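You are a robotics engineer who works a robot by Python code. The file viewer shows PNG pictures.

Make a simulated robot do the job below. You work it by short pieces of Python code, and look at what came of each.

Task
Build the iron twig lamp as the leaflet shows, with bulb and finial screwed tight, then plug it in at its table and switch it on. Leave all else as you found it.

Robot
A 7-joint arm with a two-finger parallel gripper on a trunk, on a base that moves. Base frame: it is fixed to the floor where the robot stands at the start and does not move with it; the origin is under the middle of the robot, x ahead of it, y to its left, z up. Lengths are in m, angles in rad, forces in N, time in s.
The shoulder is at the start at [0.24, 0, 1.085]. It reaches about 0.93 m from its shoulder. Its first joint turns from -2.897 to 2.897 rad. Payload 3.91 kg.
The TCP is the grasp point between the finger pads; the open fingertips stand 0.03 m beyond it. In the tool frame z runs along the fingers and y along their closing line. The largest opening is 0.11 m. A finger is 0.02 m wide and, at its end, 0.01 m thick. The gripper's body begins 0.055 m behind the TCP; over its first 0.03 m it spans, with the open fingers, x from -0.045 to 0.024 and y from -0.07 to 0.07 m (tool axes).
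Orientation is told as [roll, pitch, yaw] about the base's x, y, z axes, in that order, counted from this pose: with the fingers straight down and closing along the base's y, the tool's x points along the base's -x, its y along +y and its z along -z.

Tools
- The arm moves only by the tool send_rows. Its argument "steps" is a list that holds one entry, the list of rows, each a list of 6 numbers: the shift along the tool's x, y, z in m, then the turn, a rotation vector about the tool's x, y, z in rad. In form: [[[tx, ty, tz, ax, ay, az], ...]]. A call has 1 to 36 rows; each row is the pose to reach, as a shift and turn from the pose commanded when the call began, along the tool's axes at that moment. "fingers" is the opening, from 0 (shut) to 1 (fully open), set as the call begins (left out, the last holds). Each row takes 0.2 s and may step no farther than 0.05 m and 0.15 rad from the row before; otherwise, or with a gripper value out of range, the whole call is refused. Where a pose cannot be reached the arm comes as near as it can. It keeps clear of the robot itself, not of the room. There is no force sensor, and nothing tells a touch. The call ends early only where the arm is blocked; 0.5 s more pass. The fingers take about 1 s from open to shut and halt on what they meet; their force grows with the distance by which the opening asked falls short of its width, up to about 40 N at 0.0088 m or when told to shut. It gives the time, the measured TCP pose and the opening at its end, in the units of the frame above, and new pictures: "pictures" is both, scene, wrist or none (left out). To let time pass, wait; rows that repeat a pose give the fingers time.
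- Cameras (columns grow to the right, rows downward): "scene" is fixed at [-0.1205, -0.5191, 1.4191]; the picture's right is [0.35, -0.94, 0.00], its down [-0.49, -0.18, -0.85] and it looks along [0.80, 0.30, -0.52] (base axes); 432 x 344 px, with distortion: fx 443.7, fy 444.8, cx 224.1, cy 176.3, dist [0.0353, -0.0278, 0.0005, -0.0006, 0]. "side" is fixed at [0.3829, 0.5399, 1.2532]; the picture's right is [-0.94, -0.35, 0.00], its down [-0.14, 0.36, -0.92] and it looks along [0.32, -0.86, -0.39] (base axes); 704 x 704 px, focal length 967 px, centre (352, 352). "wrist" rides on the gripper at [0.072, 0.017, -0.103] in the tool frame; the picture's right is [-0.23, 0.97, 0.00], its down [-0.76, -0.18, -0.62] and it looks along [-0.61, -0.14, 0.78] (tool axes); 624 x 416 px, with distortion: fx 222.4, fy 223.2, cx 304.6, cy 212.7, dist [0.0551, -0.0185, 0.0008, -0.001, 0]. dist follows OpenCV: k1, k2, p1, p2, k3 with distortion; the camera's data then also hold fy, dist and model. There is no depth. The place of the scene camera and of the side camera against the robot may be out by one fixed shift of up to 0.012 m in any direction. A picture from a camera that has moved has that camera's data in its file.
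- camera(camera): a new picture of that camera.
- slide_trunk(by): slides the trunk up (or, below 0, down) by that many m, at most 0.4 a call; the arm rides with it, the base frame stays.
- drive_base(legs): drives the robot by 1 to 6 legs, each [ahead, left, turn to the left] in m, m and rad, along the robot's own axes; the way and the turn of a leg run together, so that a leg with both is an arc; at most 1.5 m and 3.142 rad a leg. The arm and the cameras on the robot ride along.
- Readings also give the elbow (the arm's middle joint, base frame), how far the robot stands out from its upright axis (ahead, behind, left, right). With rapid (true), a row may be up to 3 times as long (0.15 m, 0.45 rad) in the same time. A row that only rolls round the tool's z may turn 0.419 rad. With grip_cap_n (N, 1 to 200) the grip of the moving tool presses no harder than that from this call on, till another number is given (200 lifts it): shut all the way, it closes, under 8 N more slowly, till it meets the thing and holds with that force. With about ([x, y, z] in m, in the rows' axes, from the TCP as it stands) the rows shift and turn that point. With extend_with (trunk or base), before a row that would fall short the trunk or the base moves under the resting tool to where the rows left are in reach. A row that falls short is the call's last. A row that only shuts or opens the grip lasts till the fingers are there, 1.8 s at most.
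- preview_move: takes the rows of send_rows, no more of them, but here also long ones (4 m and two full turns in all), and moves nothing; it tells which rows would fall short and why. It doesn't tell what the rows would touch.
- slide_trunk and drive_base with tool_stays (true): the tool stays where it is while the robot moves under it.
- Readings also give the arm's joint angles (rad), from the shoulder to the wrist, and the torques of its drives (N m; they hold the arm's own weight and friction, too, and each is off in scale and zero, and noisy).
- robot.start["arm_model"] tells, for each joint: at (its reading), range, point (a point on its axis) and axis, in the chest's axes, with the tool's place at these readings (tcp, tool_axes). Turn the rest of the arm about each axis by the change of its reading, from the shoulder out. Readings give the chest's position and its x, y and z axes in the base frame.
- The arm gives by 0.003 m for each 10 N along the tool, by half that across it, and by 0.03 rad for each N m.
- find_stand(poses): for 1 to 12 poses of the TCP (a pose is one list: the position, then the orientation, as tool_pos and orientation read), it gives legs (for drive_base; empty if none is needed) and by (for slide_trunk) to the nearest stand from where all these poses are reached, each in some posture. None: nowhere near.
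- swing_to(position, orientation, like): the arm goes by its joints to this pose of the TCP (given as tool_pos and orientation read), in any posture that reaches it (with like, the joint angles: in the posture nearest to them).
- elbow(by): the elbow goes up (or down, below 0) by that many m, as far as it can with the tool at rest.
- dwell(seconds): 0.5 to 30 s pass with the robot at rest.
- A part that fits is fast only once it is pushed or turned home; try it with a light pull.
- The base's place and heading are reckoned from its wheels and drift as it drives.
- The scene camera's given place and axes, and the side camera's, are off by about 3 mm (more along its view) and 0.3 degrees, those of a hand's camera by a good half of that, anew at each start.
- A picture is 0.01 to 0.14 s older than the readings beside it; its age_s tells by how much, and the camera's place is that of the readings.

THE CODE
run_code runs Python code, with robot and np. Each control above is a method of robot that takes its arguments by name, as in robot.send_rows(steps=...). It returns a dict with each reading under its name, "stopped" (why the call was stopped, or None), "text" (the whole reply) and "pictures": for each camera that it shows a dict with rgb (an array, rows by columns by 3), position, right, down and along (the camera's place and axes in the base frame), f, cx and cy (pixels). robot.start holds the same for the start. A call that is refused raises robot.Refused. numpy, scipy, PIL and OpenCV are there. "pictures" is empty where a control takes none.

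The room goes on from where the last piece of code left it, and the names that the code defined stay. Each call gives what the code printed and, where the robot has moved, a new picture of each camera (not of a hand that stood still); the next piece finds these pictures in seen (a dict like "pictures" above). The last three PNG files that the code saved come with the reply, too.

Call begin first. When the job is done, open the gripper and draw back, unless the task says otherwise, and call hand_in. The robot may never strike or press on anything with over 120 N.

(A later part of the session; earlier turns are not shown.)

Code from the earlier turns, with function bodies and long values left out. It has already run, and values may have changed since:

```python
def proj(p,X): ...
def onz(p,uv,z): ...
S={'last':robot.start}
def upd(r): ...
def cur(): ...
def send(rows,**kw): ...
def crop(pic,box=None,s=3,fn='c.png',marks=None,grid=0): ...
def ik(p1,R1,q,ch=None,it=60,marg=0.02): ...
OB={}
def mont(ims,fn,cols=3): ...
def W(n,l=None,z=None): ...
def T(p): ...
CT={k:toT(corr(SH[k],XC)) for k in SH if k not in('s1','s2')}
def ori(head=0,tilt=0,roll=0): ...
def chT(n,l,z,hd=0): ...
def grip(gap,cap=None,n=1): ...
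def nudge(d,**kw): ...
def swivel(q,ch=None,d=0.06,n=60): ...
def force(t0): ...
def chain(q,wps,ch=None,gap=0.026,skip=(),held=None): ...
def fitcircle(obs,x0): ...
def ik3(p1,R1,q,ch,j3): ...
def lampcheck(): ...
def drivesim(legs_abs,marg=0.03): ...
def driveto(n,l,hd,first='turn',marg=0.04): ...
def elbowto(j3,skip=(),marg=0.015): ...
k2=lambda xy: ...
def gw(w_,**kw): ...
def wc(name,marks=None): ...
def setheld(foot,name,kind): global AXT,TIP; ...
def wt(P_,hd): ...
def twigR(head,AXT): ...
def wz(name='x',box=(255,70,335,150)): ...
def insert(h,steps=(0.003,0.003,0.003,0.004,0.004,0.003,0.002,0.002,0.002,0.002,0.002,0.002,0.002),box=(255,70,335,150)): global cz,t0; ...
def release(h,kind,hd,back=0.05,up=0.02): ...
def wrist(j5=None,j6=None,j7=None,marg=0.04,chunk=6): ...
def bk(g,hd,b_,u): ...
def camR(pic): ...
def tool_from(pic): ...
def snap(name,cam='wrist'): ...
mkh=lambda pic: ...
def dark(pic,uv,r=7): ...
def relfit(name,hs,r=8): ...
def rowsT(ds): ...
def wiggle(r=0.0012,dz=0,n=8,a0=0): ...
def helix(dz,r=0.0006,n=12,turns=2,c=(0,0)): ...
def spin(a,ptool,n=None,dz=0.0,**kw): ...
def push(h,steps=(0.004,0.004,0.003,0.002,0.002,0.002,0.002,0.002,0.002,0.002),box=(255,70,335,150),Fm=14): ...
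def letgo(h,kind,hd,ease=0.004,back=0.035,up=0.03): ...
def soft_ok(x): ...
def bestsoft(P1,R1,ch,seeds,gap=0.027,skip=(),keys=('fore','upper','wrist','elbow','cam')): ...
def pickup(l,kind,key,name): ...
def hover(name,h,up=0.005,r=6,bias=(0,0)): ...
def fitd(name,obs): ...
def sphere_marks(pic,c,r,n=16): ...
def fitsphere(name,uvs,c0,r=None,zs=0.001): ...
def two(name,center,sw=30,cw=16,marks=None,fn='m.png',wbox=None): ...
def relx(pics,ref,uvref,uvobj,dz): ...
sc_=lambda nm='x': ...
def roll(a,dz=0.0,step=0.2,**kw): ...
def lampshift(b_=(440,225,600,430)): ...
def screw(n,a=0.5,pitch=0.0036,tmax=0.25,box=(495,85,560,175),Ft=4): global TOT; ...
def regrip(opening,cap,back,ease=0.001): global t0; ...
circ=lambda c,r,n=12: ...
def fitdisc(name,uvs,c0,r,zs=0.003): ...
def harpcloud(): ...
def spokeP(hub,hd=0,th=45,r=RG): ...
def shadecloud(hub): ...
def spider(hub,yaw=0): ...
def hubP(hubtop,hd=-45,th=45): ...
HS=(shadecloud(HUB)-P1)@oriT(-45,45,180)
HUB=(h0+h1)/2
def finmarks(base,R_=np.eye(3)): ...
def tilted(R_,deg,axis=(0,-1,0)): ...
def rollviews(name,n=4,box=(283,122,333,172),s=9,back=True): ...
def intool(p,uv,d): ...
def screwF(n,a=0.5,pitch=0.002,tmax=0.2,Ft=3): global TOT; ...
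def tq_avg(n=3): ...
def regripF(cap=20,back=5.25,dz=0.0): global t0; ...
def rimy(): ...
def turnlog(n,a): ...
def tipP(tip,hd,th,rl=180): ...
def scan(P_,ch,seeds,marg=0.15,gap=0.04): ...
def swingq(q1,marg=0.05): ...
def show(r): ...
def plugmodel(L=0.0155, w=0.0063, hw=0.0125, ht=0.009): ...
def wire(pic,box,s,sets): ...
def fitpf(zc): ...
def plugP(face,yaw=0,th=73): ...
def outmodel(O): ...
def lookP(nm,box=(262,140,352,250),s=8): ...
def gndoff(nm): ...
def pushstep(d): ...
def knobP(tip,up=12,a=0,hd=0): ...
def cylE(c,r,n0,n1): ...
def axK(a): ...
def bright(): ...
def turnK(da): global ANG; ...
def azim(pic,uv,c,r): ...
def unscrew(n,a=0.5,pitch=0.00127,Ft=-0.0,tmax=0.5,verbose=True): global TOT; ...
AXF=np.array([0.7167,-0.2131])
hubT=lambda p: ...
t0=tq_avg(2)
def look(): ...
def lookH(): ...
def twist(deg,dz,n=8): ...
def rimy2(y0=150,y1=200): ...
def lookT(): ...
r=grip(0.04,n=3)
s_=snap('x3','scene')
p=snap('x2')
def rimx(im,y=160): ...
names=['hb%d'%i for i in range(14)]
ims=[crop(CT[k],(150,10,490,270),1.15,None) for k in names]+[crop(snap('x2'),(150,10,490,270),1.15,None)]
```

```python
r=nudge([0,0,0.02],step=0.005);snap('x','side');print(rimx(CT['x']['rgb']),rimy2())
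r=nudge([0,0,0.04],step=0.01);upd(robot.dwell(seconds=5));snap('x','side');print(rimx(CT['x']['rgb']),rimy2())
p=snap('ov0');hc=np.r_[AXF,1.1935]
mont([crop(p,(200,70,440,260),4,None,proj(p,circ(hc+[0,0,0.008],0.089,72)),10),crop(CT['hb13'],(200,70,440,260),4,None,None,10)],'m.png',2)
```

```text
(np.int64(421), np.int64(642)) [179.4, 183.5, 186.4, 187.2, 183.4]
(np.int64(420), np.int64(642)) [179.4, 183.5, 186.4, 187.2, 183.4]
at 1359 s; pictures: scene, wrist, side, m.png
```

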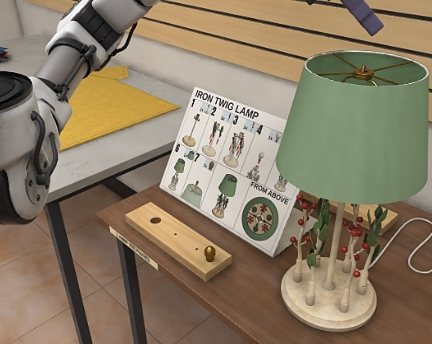

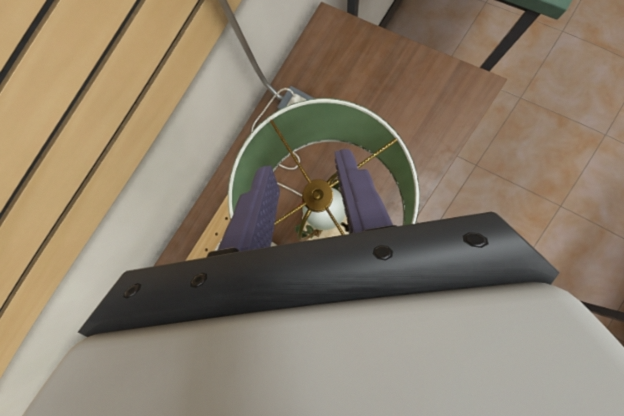

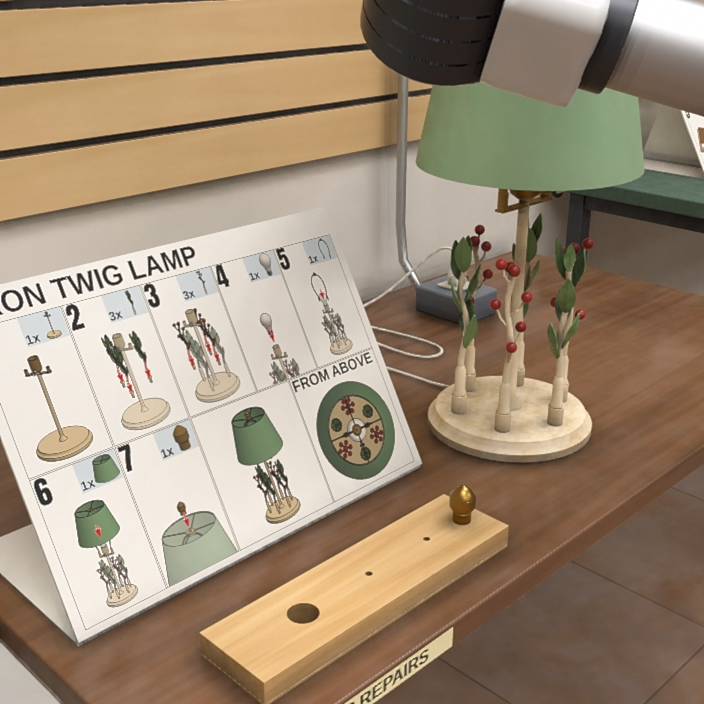

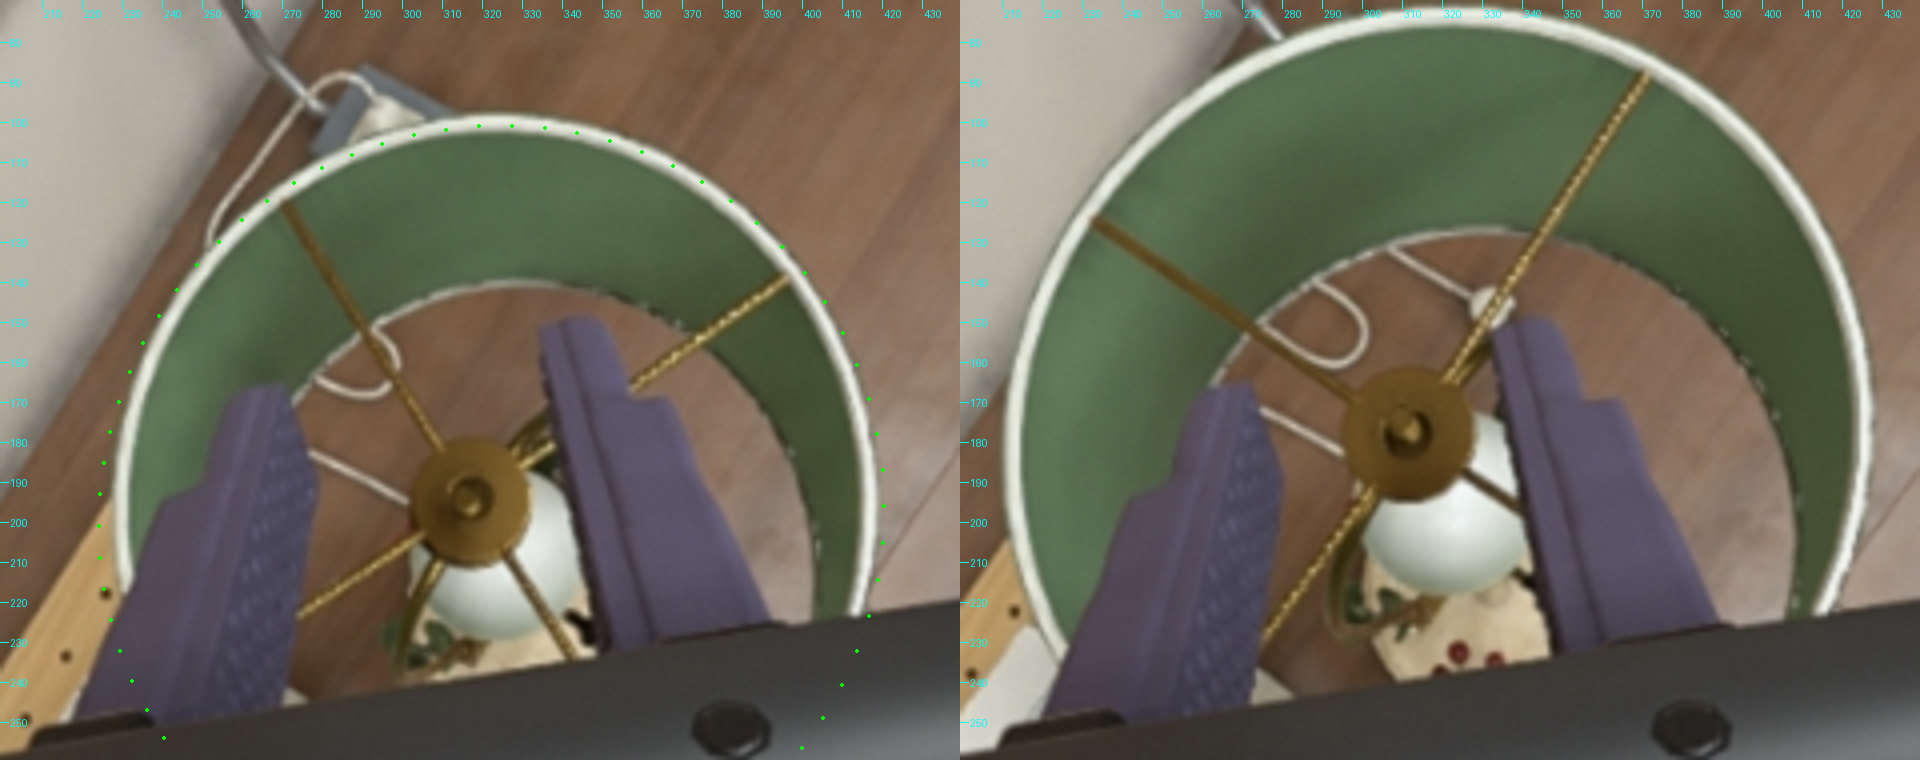

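```python
p=CT['ov0'];hc=onz(p,np.array([317,193.5]),1.1935);print(hc)
for uv in((396,138.5),(270.5,119)):
    X=onz(p,np.array(uv),1.199);d=X-hc;print(np.degrees(np.arctan2(d[1],d[0])),np.linalg.norm(d[:2]))
q=np.array(S['last']['joint angles']);print(q,np.round(T(cur()[0]),3))
HO=np.r_[AXF+[0,-0.019],1.1935]
oldS=OB.pop('shadeL')
for hd0,seq in((-90,(-90,-95,-100,-100)),(-90,(-90,-90,-90,-90))):
    q0=np.array([-0.9,1.7,1.0,1.9,-1.6,-1.3,-2.6]);P_=hubP(HO,hd0);q0,ok=ik(W(P_[0]),P_[1],q0,None,200);print(ok,np.round(q0,2))
    wps=[hubP(HO+[0,0,0.1],seq[0]),hubP(np.r_[HO[:2],1.389],seq[0]),hubP([0.70,-0.48,1.389],seq[1]),hubP([0.70,-0.54,1.2],seq[2]),hubP(HUB+[0,0,0.1],seq[3]),hubP(HUB,seq[3])]
    chain(q0,wps,None,0.028,(),HS)
OB['shadeL']=oldS
```

```text
[ 0.7174 -0.2156  1.1935]
-114.53909676031563 0.08471766678458971
-26.18514160940181 0.08695397484955714
[-0.749  1.751  0.922  1.876 -1.658 -1.386  2.733] [ 0.706 -0.201  1.282]
True [-0.66  1.59  1.02  1.65 -2.03 -1.42 -2.67]
ok   [ 0.717 -0.218  1.312] [-0.59  1.77  0.93  1.45 -2.13 -1.54 -2.69] elb [0.53 0.14 1.23] {'finger': (0.012, 'harpL')}
ok   [ 0.717 -0.218  1.408] [-0.48  1.96  0.88  1.15 -2.19 -1.68 -2.66] elb [0.53 0.1  1.3 ] {}
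ok   [ 0.701 -0.466  1.408] [ 0.17  2.08  1.13  0.66 -2.06 -1.58 -2.6 ] elb [ 0.52 -0.11  1.33] {'held': (0.022, 'harpL')}
ok   [ 0.702 -0.526  1.219] [ 0.08  1.77  1.22  1.06 -1.98 -1.29 -2.61] elb [ 0.57 -0.09  1.22] {}
ok   [ 0.716 -0.59   1.   ] [ 0.2   1.47  1.38  0.99 -1.85 -1.03 -2.46] elb [ 0.57 -0.13  1.11] {'fore': (-0.005, 'harpL')}
ok   [ 0.716 -0.59   0.9  ] [ 0.21  1.33  1.42  0.94 -1.81 -0.93 -2.35] elb [ 0.56 -0.14  1.06] {'fore': (-0.006, 'bulbL'), 'held': (0.0, 'table')}
True [-0.66  1.59  1.02  1.65 -2.03 -1.42 -2.67]
ok   [ 0.717 -0.218  1.312] [-0.59  1.77  0.93  1.45 -2.13 -1.54 -2.69] elb [0.53 0.14 1.23] {'finger': (0.012, 'harpL')}
ok   [ 0.717 -0.218  1.408] [-0.48  1.96  0.88  1.15 -2.19 -1.68 -2.66] elb [0.53 0.1  1.3 ] {}
ok   [ 0.7   -0.466  1.408] [ 0.12  2.09  1.14  0.76 -2.04 -1.52 -2.72] elb [ 0.52 -0.09  1.33] {'held': (0.022, 'harpL')}
ok   [ 0.7   -0.526  1.219] [ 0.02  1.8   1.27  1.2  -1.91 -1.17 -2.85] elb [ 0.57 -0.07  1.23] {}
ok   [ 0.714 -0.59   1.   ] [ 0.14  1.51  1.47  1.14 -1.74 -0.89 -2.76] elb [ 0.57 -0.11  1.12] {'fore': (0.001, 'harpL')}
ok   [ 0.714 -0.59   0.9  ] [ 0.15  1.37  1.53  1.09 -1.7  -0.78 -2.68] elb [ 0.57 -0.12  1.07] {'fore': (-0.005, 'bulbL'), 'held': (0.001, 'table')}
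at 1359 s; pictures: none, as the robot has not moved
```

```python
oldS=OB.pop('shadeL')
for hd in(-60,-70,-80,-90):
    HO=np.r_[AXF+0.019*np.array([np.cos(np.radians(hd)),np.sin(np.radians(hd))]),1.1935]
    for th in (45,55):
      for seed in([-0.7,1.7,1.0,1.8,-1.7,-1.4,2.9],[-0.7,1.7,1.0,1.8,-1.9,-1.4,-2.7]):
        P_=hubP(HO,hd,th);q0,ok=ik(W(P_[0]),P_[1],np.array(seed),None,200)
        if not ok: print(hd,th,'no');continue
        sw=np.array(swivel(q0,None,0.1,40));print(hd,th,len(sw),np.round(sw[0],2),np.round(sw[-1],2),'j7 range',sw[:,6].min().round(2),sw[:,6].max().round(2))
OB['shadeL']=oldS
print(chT)
```

```text
-60 45 8 [-0.51  1.34  0.74  1.89 -1.42 -1.65  2.98] [-0.76  1.65  1.05  1.89 -1.7  -1.26  2.98] j7 range 2.96 2.98
-60 45 no
-60 55 8 [-0.64  1.31  0.83  1.99 -1.43 -1.41  2.98] [-0.87  1.65  1.11  1.99 -1.7  -1.    2.98] j7 range 2.97 2.98
-60 55 no
-70 45 no
-70 45 6 [-0.86  1.89  1.25  1.82 -2.1  -1.01 -2.96] [-0.92  2.12  1.41  1.82 -2.41 -0.83 -2.77] j7 range -2.96 -2.77
-70 55 no
-70 55 10 [-0.9   1.74  1.2   1.91 -2.01 -0.91 -2.97] [-1.01  2.12  1.45  1.91 -2.58 -0.61 -2.59] j7 range -2.97 -2.59
-80 45 no
-80 45 25 [-0.2   1.18  0.36  1.74 -1.37 -1.99 -2.92] [-0.89  2.12  1.45  1.74 -2.58 -0.91 -2.49] j7 range -2.94 -2.49
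-80 55 no
-80 55 31 [-0.12  1.06  0.19  1.81 -1.31 -1.96 -2.87] [-0.96  2.14  1.52  1.81 -2.84 -0.73 -2.24] j7 range -2.91 -2.24
-90 45 no
-90 45 24 [-0.25  1.23  0.44  1.65 -1.52 -1.95 -2.78] [-0.84  2.14  1.51  1.65 -2.73 -1.02 -2.24] j7 range -2.79 -2.24
-90 55 no
-90 55 28 [-0.12  1.09  0.2   1.71 -1.43 -1.99 -2.75] [-0.89  2.05  1.49  1.71 -2.81 -0.92 -2.14] j7 range -2.76 -2.14
<function chT at 0x7f29a29e3380>
at 1359 s; pictures: none, as the robot has not moved
```

```python
HC=np.r_[AXF+[0.0003,-0.001],1.1935]
r=gw((np.r_[HC[:2],1.275],ori(-20,15,180)),marg=0.012)
r=gw((np.r_[HC[:2],1.26],ori(20,0,180)),marg=0.012)
r=gw((np.r_[HC[:2],1.235],ori(20,0,180)),marg=0.008)
p=snap('hv0');pt,Rt=p['toolT'];print(pt,Rt[:,2])
ax=np.r_[pt[:2]+Rt[:2,2]*0.04,1.1935]
s_=snap('x3','scene')
mont([crop(p,(255,110,355,210),9,None,proj(p,spider(ax,np.radians(-25))),10),crop(s_,(335,40,395,100),15,None,None,5)],'m.png',2)
```

```text
[ 0.718 -0.214  1.275] [-0.49, 2.049, 1.178, 1.473, -1.85, -1.787, 2.372] {}
[ 0.719 -0.215  1.262] [-0.382, 2.08, 1.323, 1.274, -2.021, -1.923, 1.745] {'finger': (0.033, 'harpL')}
[ 0.716 -0.215  1.233] [-0.412, 2.054, 1.339, 1.356, -2.011, -1.871, 1.726] {'finger': (0.014, 'harpL')}
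[ 0.717  -0.215   1.2331] [ 0.0047  0.0008 -1.    ]
at 1363 s; pictures: scene, wrist, side, m.png
```

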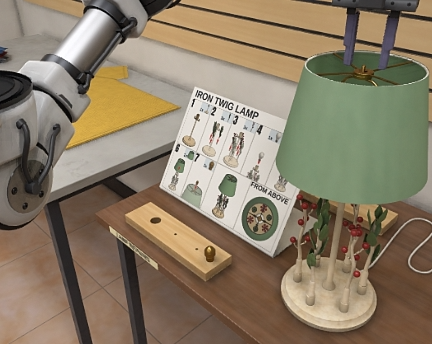

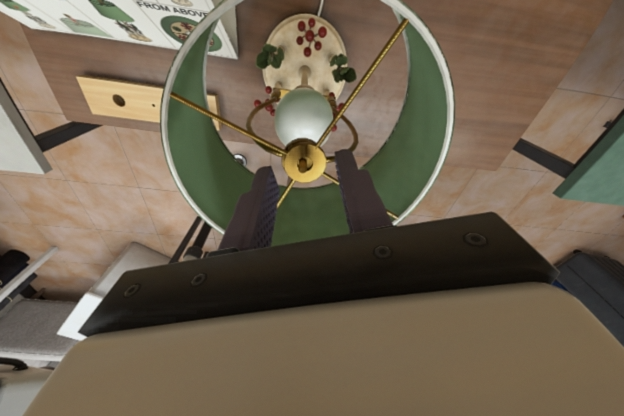

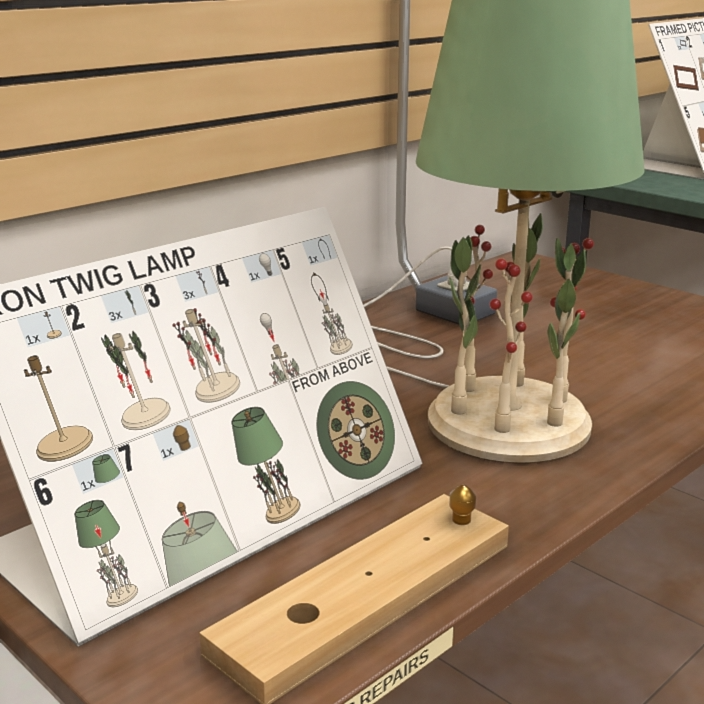

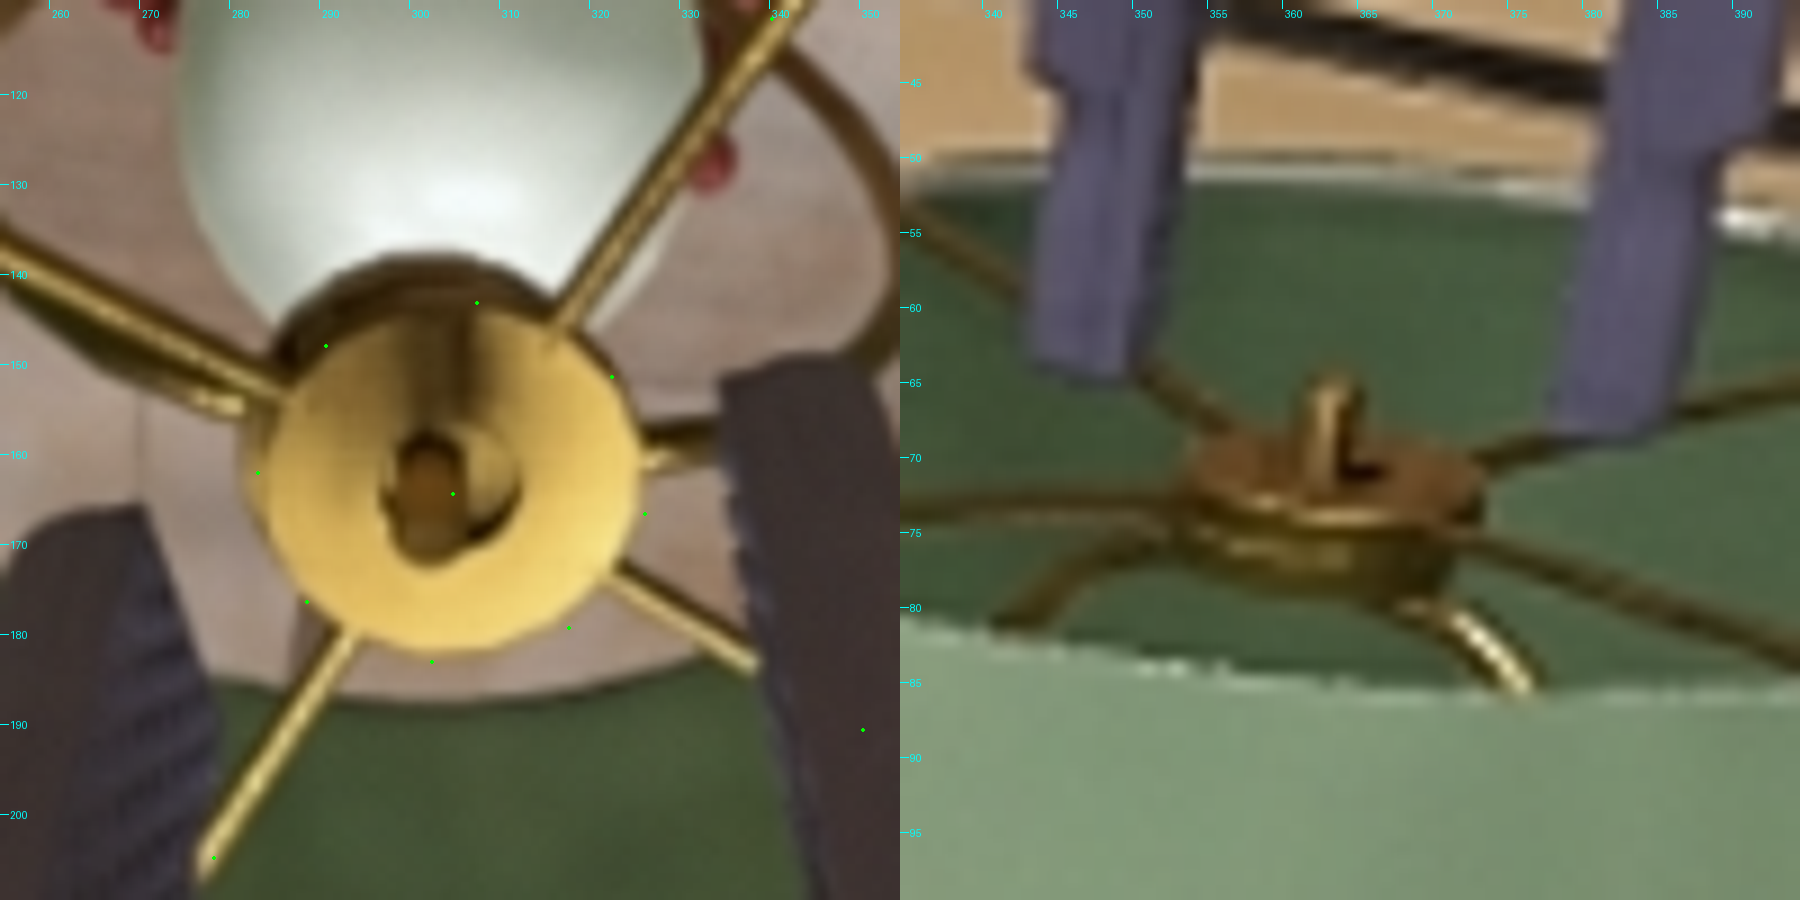

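```python
r=grip(0.035,n=2)
ims=[]
def lookV():
    s_=snap('x3','scene');p=snap('x2');snap('x','side');ims.append(crop(s_,(340,58,390,88),16,None,None,5));ims.append(crop(p,(265,135,345,195),8,None,None,10));print(S['last']['finger_gap'],np.round(p['toolT'][0],4),force(t0)[0],rimy2(),rimx(CT['x']['rgb']))
t0=tq_avg(2)
r=nudge([-0.0008,0,-0.0095],step=0.004);lookV()
r=nudge([0,0,-0.002]);lookV()
mont(ims,'m.png',2)
```

```text
0.0345 [ 0.7147 -0.2153  1.2239] [ 0.5  0.2 -0.1] [179.4, 183.5, 186.4, 187.2, 183.4] (np.int64(420), np.int64(642))
0.0345 [ 0.7155 -0.2145  1.222 ] [ 0.5  0.  -0.2] [179.4, 183.5, 186.4, 187.2, 183.4] (np.int64(421), np.int64(642))
at 1366 s; pictures: scene, wrist, side, m.png
```

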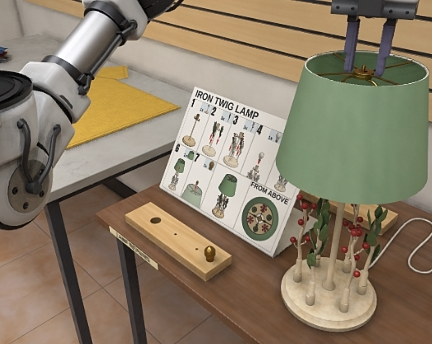

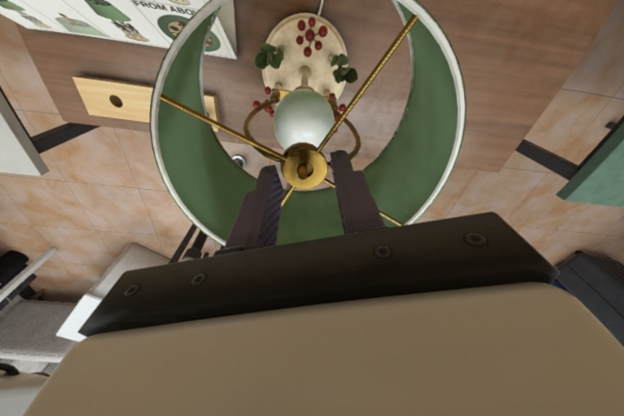

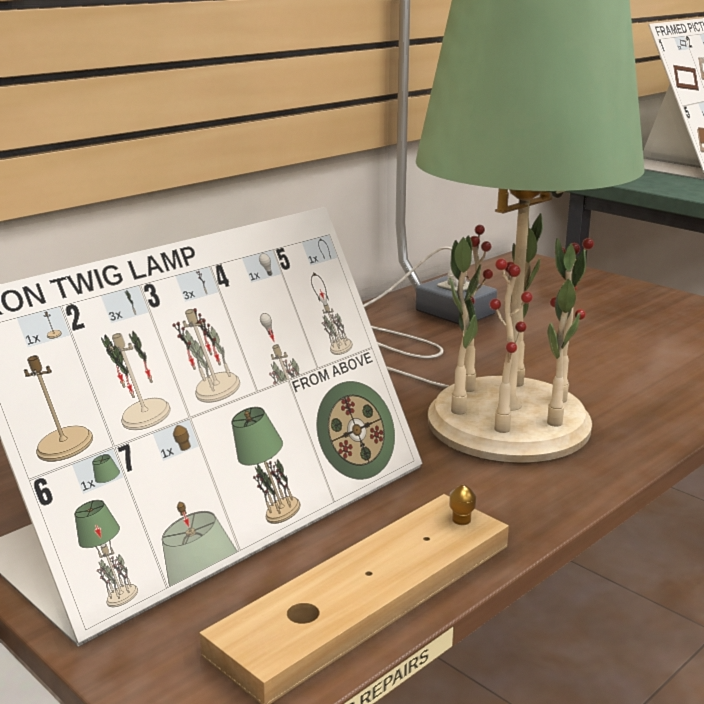

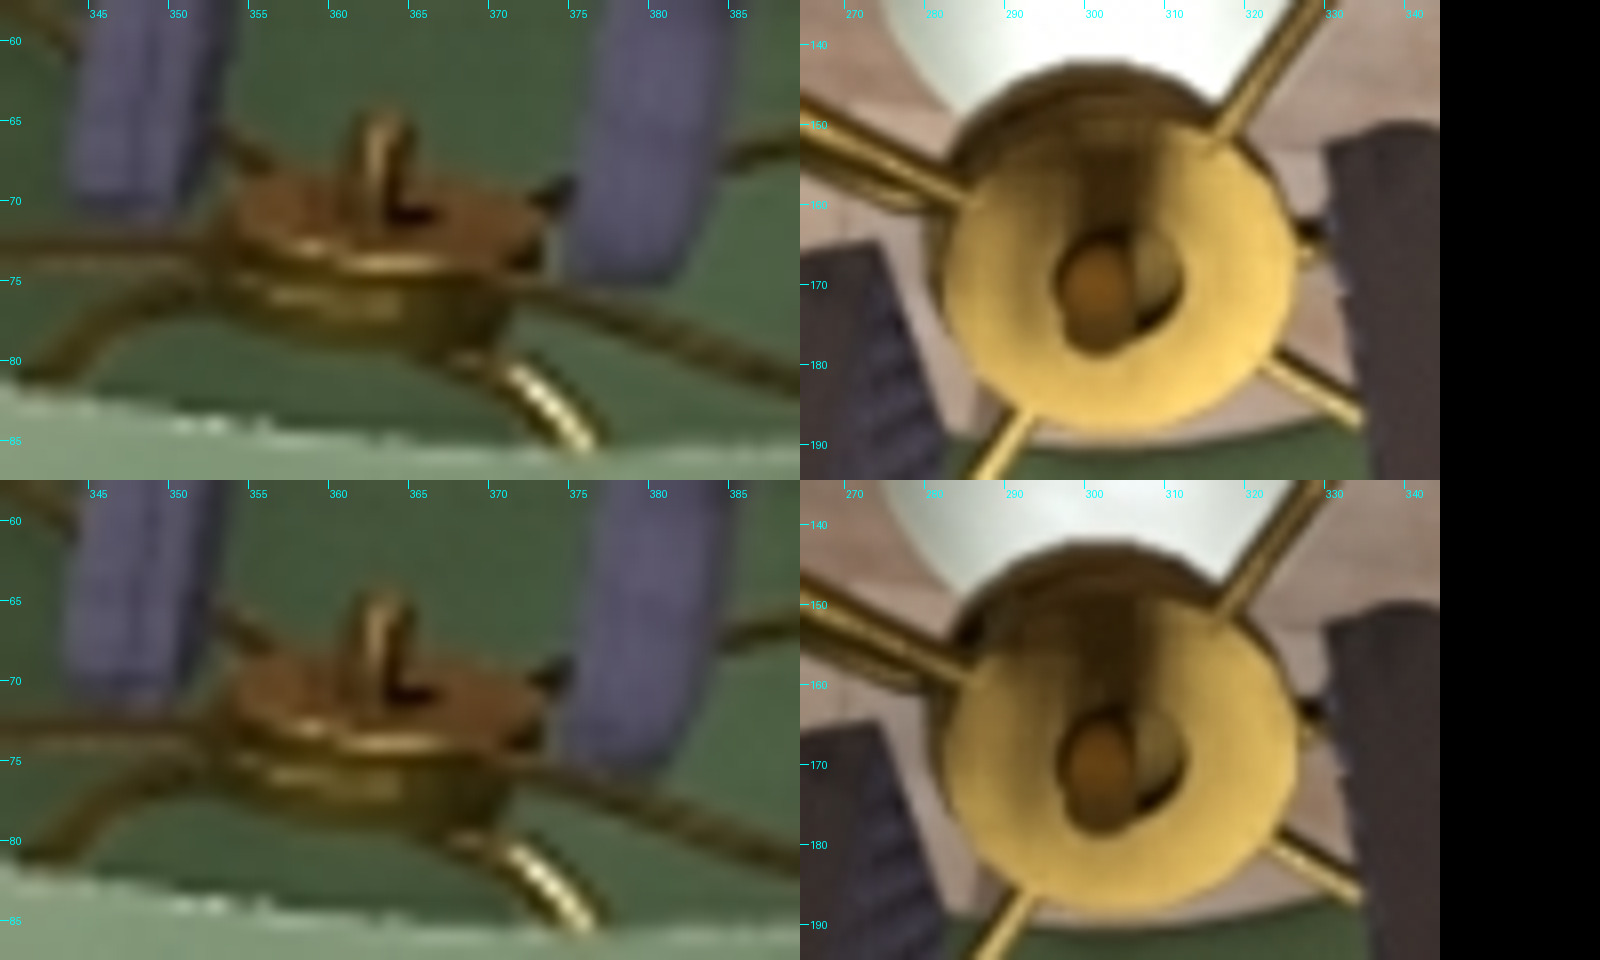

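```python
ims=[]
r=nudge([-0.0003,0.0008,-0.0022])
for i in range(5):
    r=grip(0.0262,cap=3,n=6);g=r['finger_gap'];lookV()
    if g<0.02895: break
    grip(0.034,n=2);nudge([0,0,0.0006])
mont(ims[-6:],'m.png',2)
```

```text
0.0299 [ 0.7138 -0.2142  1.2195] [ 0.1  0.8 -0.4] [180.4, 184.1, 186.7, 187.6, 184.3] (np.int64(414), np.int64(647))
0.0293 [ 0.7153 -0.2144  1.2195] [ 0.6 -0.  -0.3] [179.9, 183.4, 186.1, 187.2, 184.0] (np.int64(413), np.int64(647))
0.0281 [ 0.7148 -0.2126  1.2212] [ 0.4 -0.3 -0.4] [178.4, 182.1, 184.7, 186.4, 183.5] (np.int64(419), np.int64(647))
at 1378 s; pictures: scene, wrist, side, m.png
```

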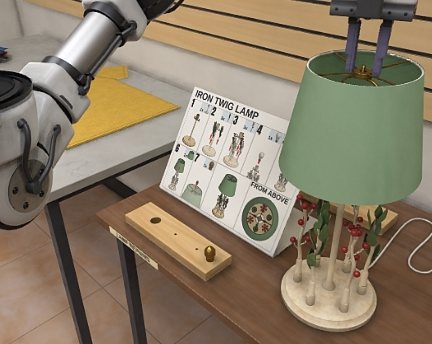

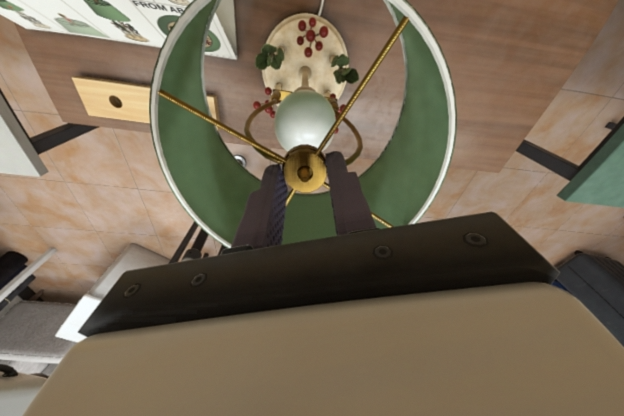

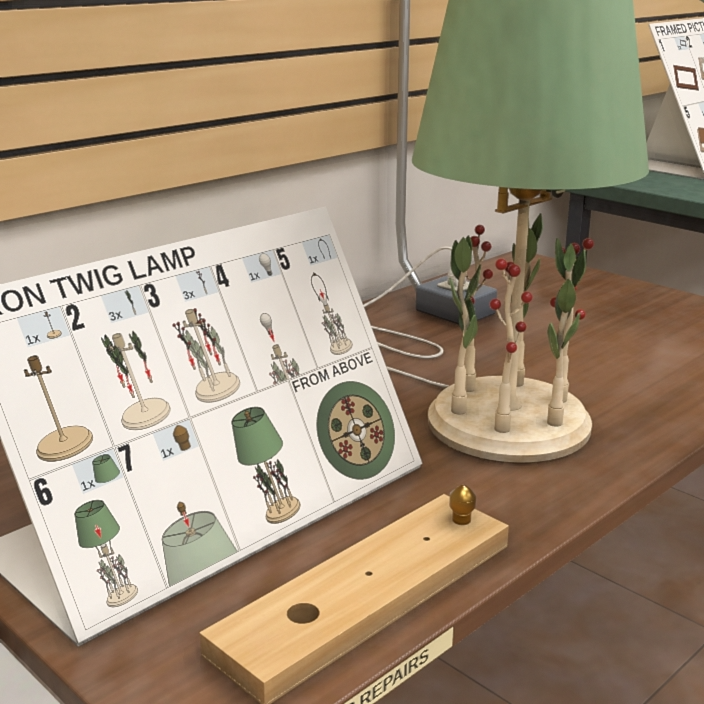

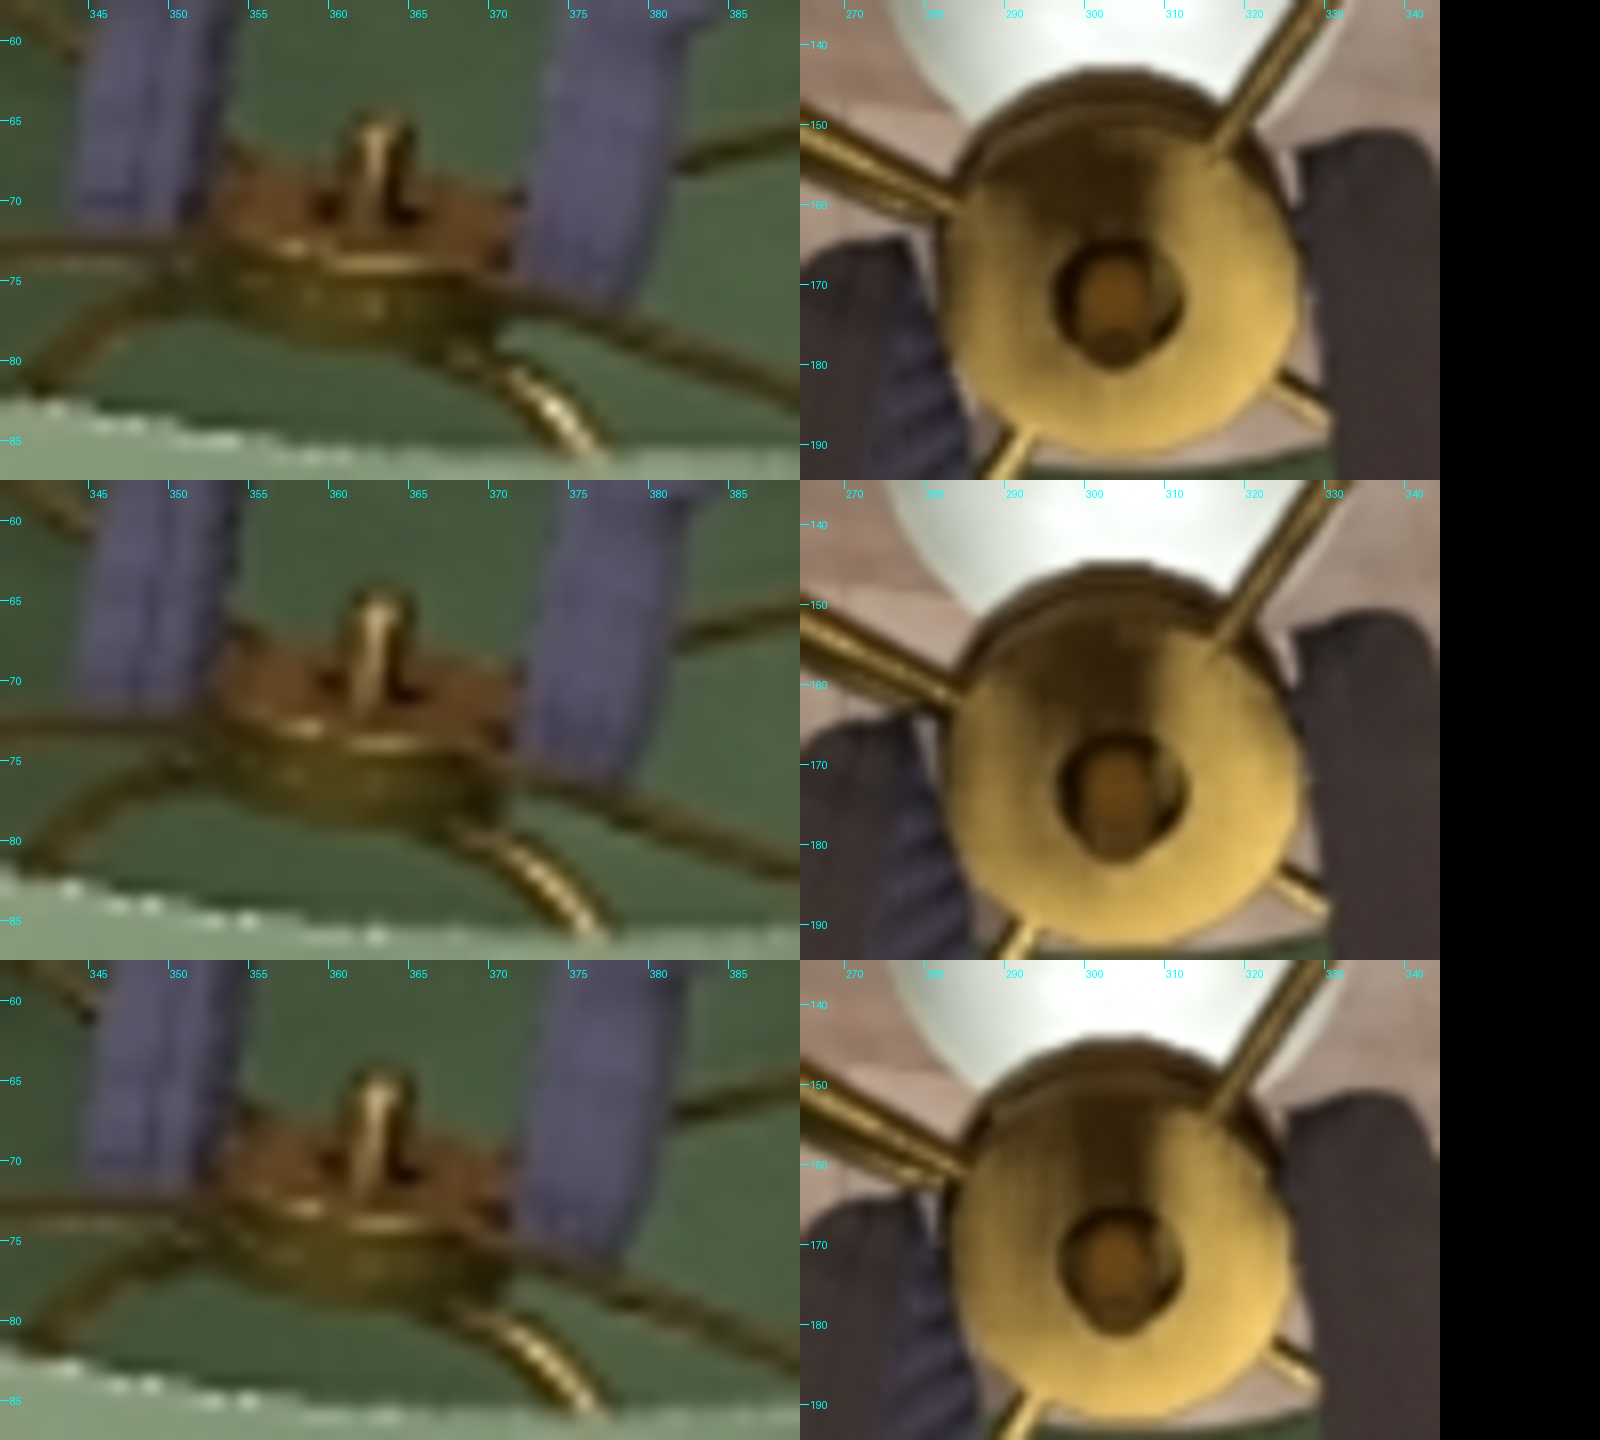

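```python
ims=[]
r=nudge([0,0,0.003],step=0.001);lookV()
r=nudge([0,0,0.003],step=0.001);lookV()
ims.append(crop(CT['x'],(488,165,568,215),9,None,None,10))
mont(ims,'m.png',2)
```

```text
0.0274 [ 0.7146 -0.2145  1.2244] [ 0.3  0.3 -2.1] [174.4, 178.1, 180.7, 183.3, 180.3] (np.int64(418), np.int64(648))
0.0274 [ 0.714  -0.2151  1.2278] [ 0.1  0.3 -2.3] [171.2, 174.7, 177.5, 179.8, 177.3] (np.int64(423), np.int64(649))
at 1382 s; pictures: scene, wrist, side, m.png
```

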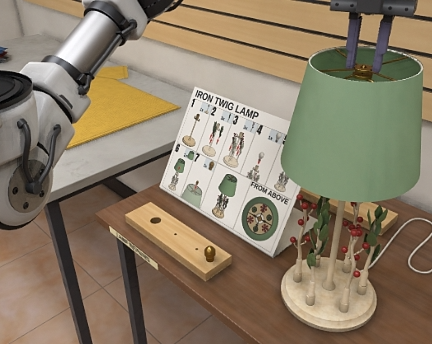

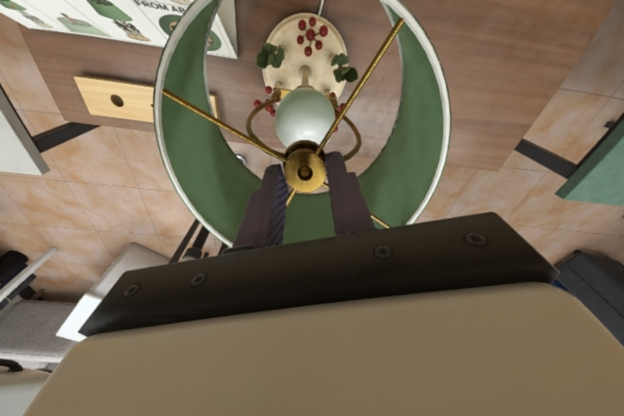

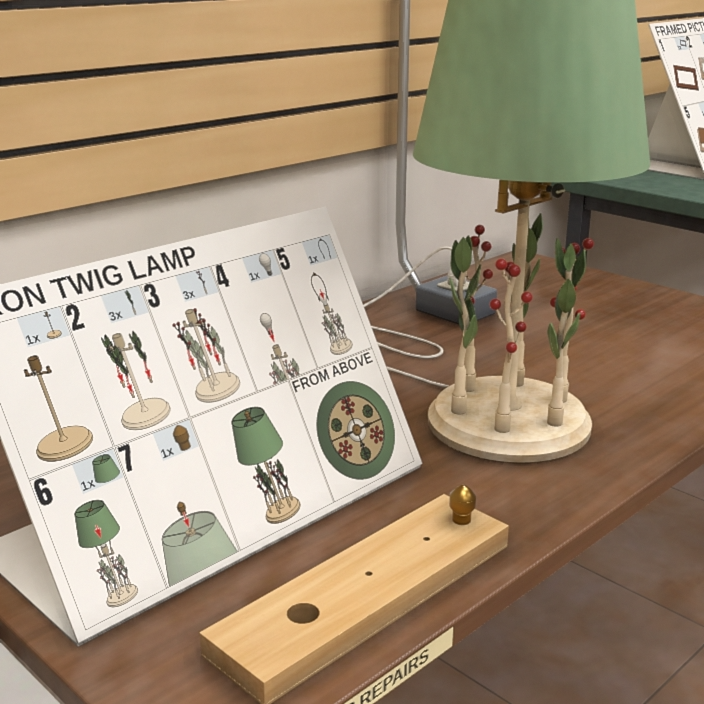

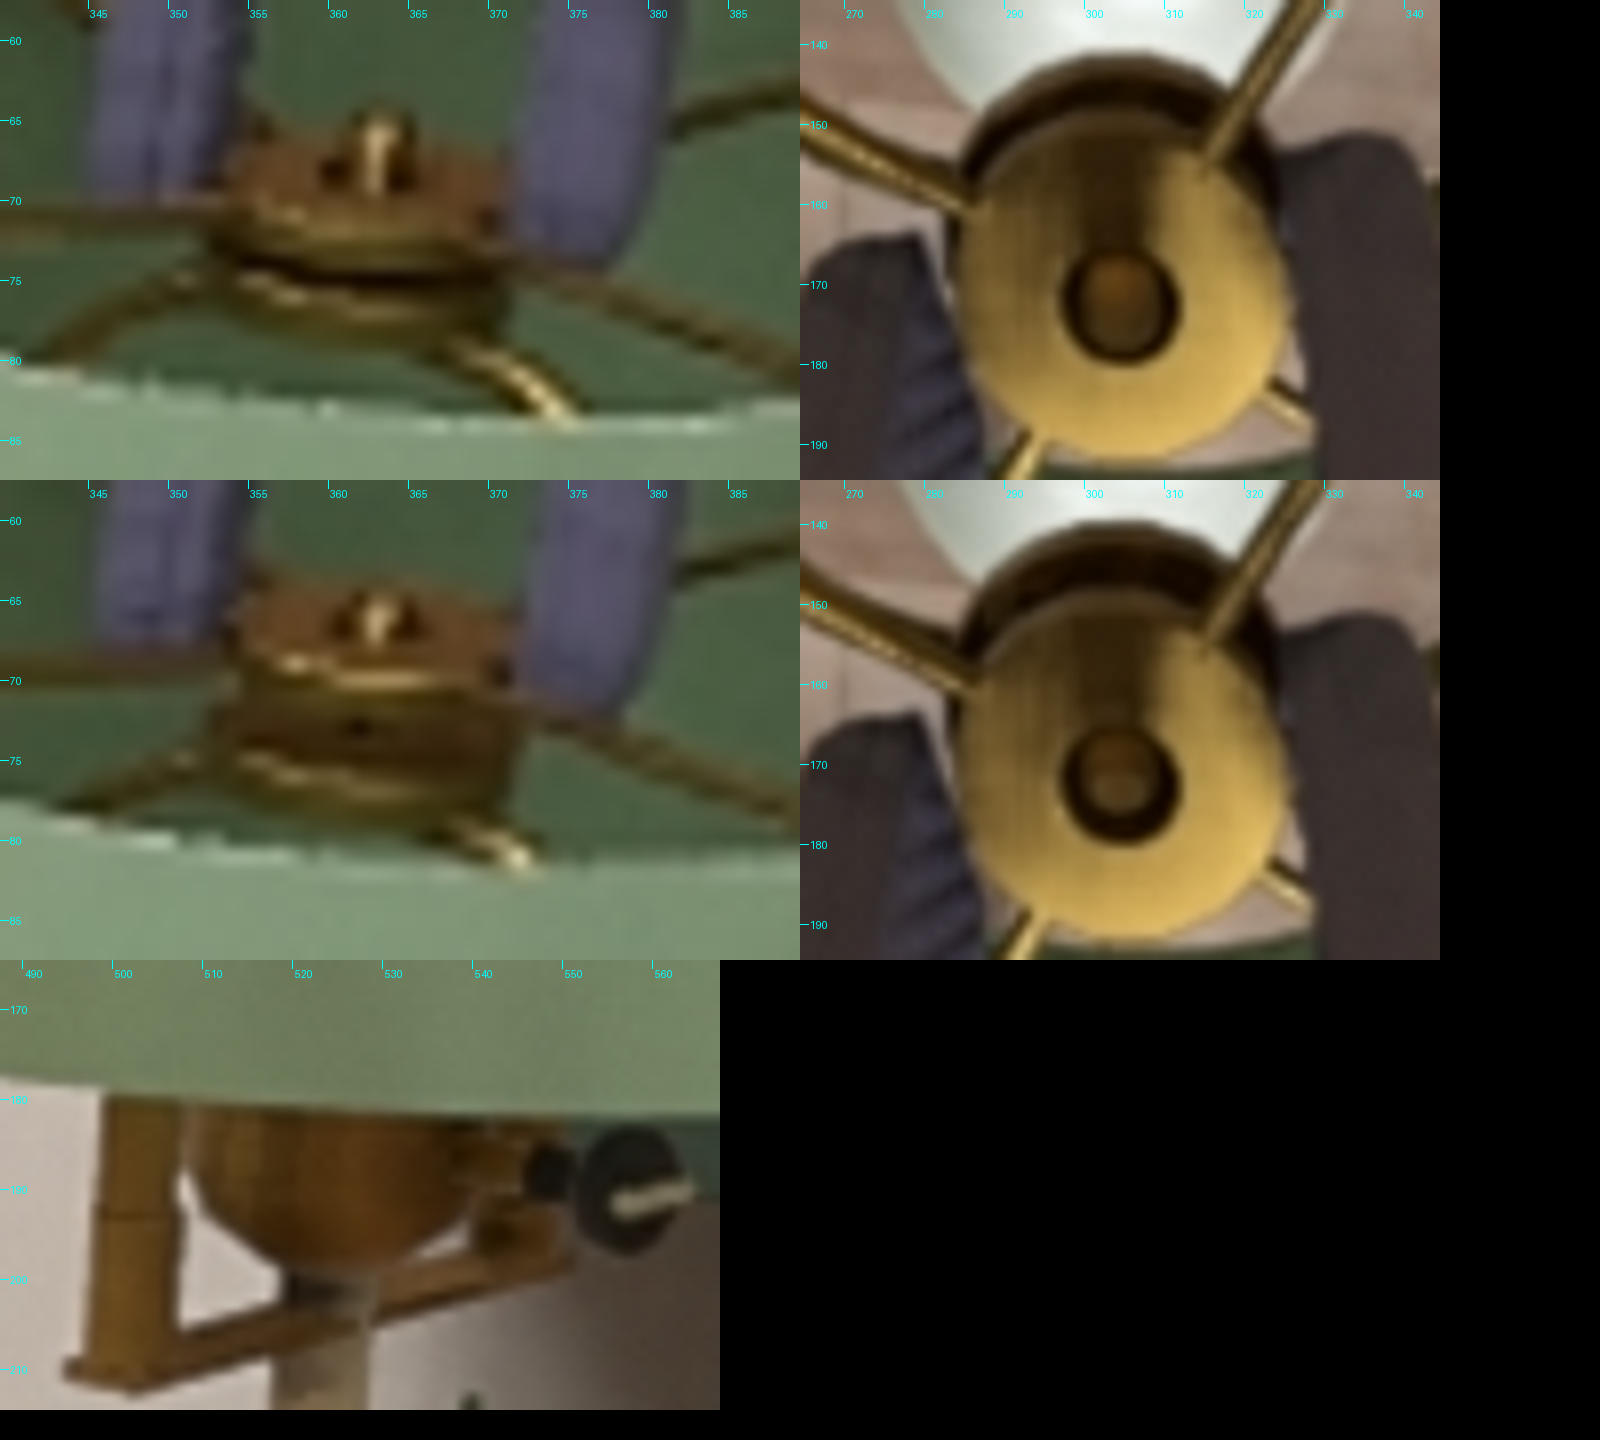

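```python
def smoothroll(a,n):
    s=(1-np.cos(np.pi*np.arange(1,n+1)/n))/2
    return send([[0.,0.,0.,0.,0.,float(a*x)] for x in s])
ims=[]
r=smoothroll(np.radians(62),14);show(r);lookV()
r=nudge([0,0,0.0095],step=0.002);lookV()
hv=np.array([np.cos(np.radians(-42)),np.sin(np.radians(-42)),0])
r=nudge(hv*0.009,step=0.002);lookV()
mont(ims,'m.png',2)
```

```text
None [-0.391, 1.941, 1.22, 1.382, -1.892, -1.96, 2.756] [ 0.716 -0.214  1.228] [0.54  0.069 1.285]
0.0381 [ 0.7136 -0.2144  1.2274] [ 1.9 -0.2  0.5] [179.5, 183.6, 186.5, 187.7, 184.1] (np.int64(419), np.int64(643))
0.025 [ 0.7133 -0.214   1.2371] [ 1.6  0.4 -0.3] [180.2, 184.0, 186.5, 187.2, 183.8] (np.int64(415), np.int64(645))
0.027 [ 0.7202 -0.2187  1.237 ] [1.8 0.  0.2] [180.2, 184.0, 186.4, 187.2, 183.8] (np.int64(419), np.int64(645))
at 1388 s; pictures: scene, wrist, side, m.png
```

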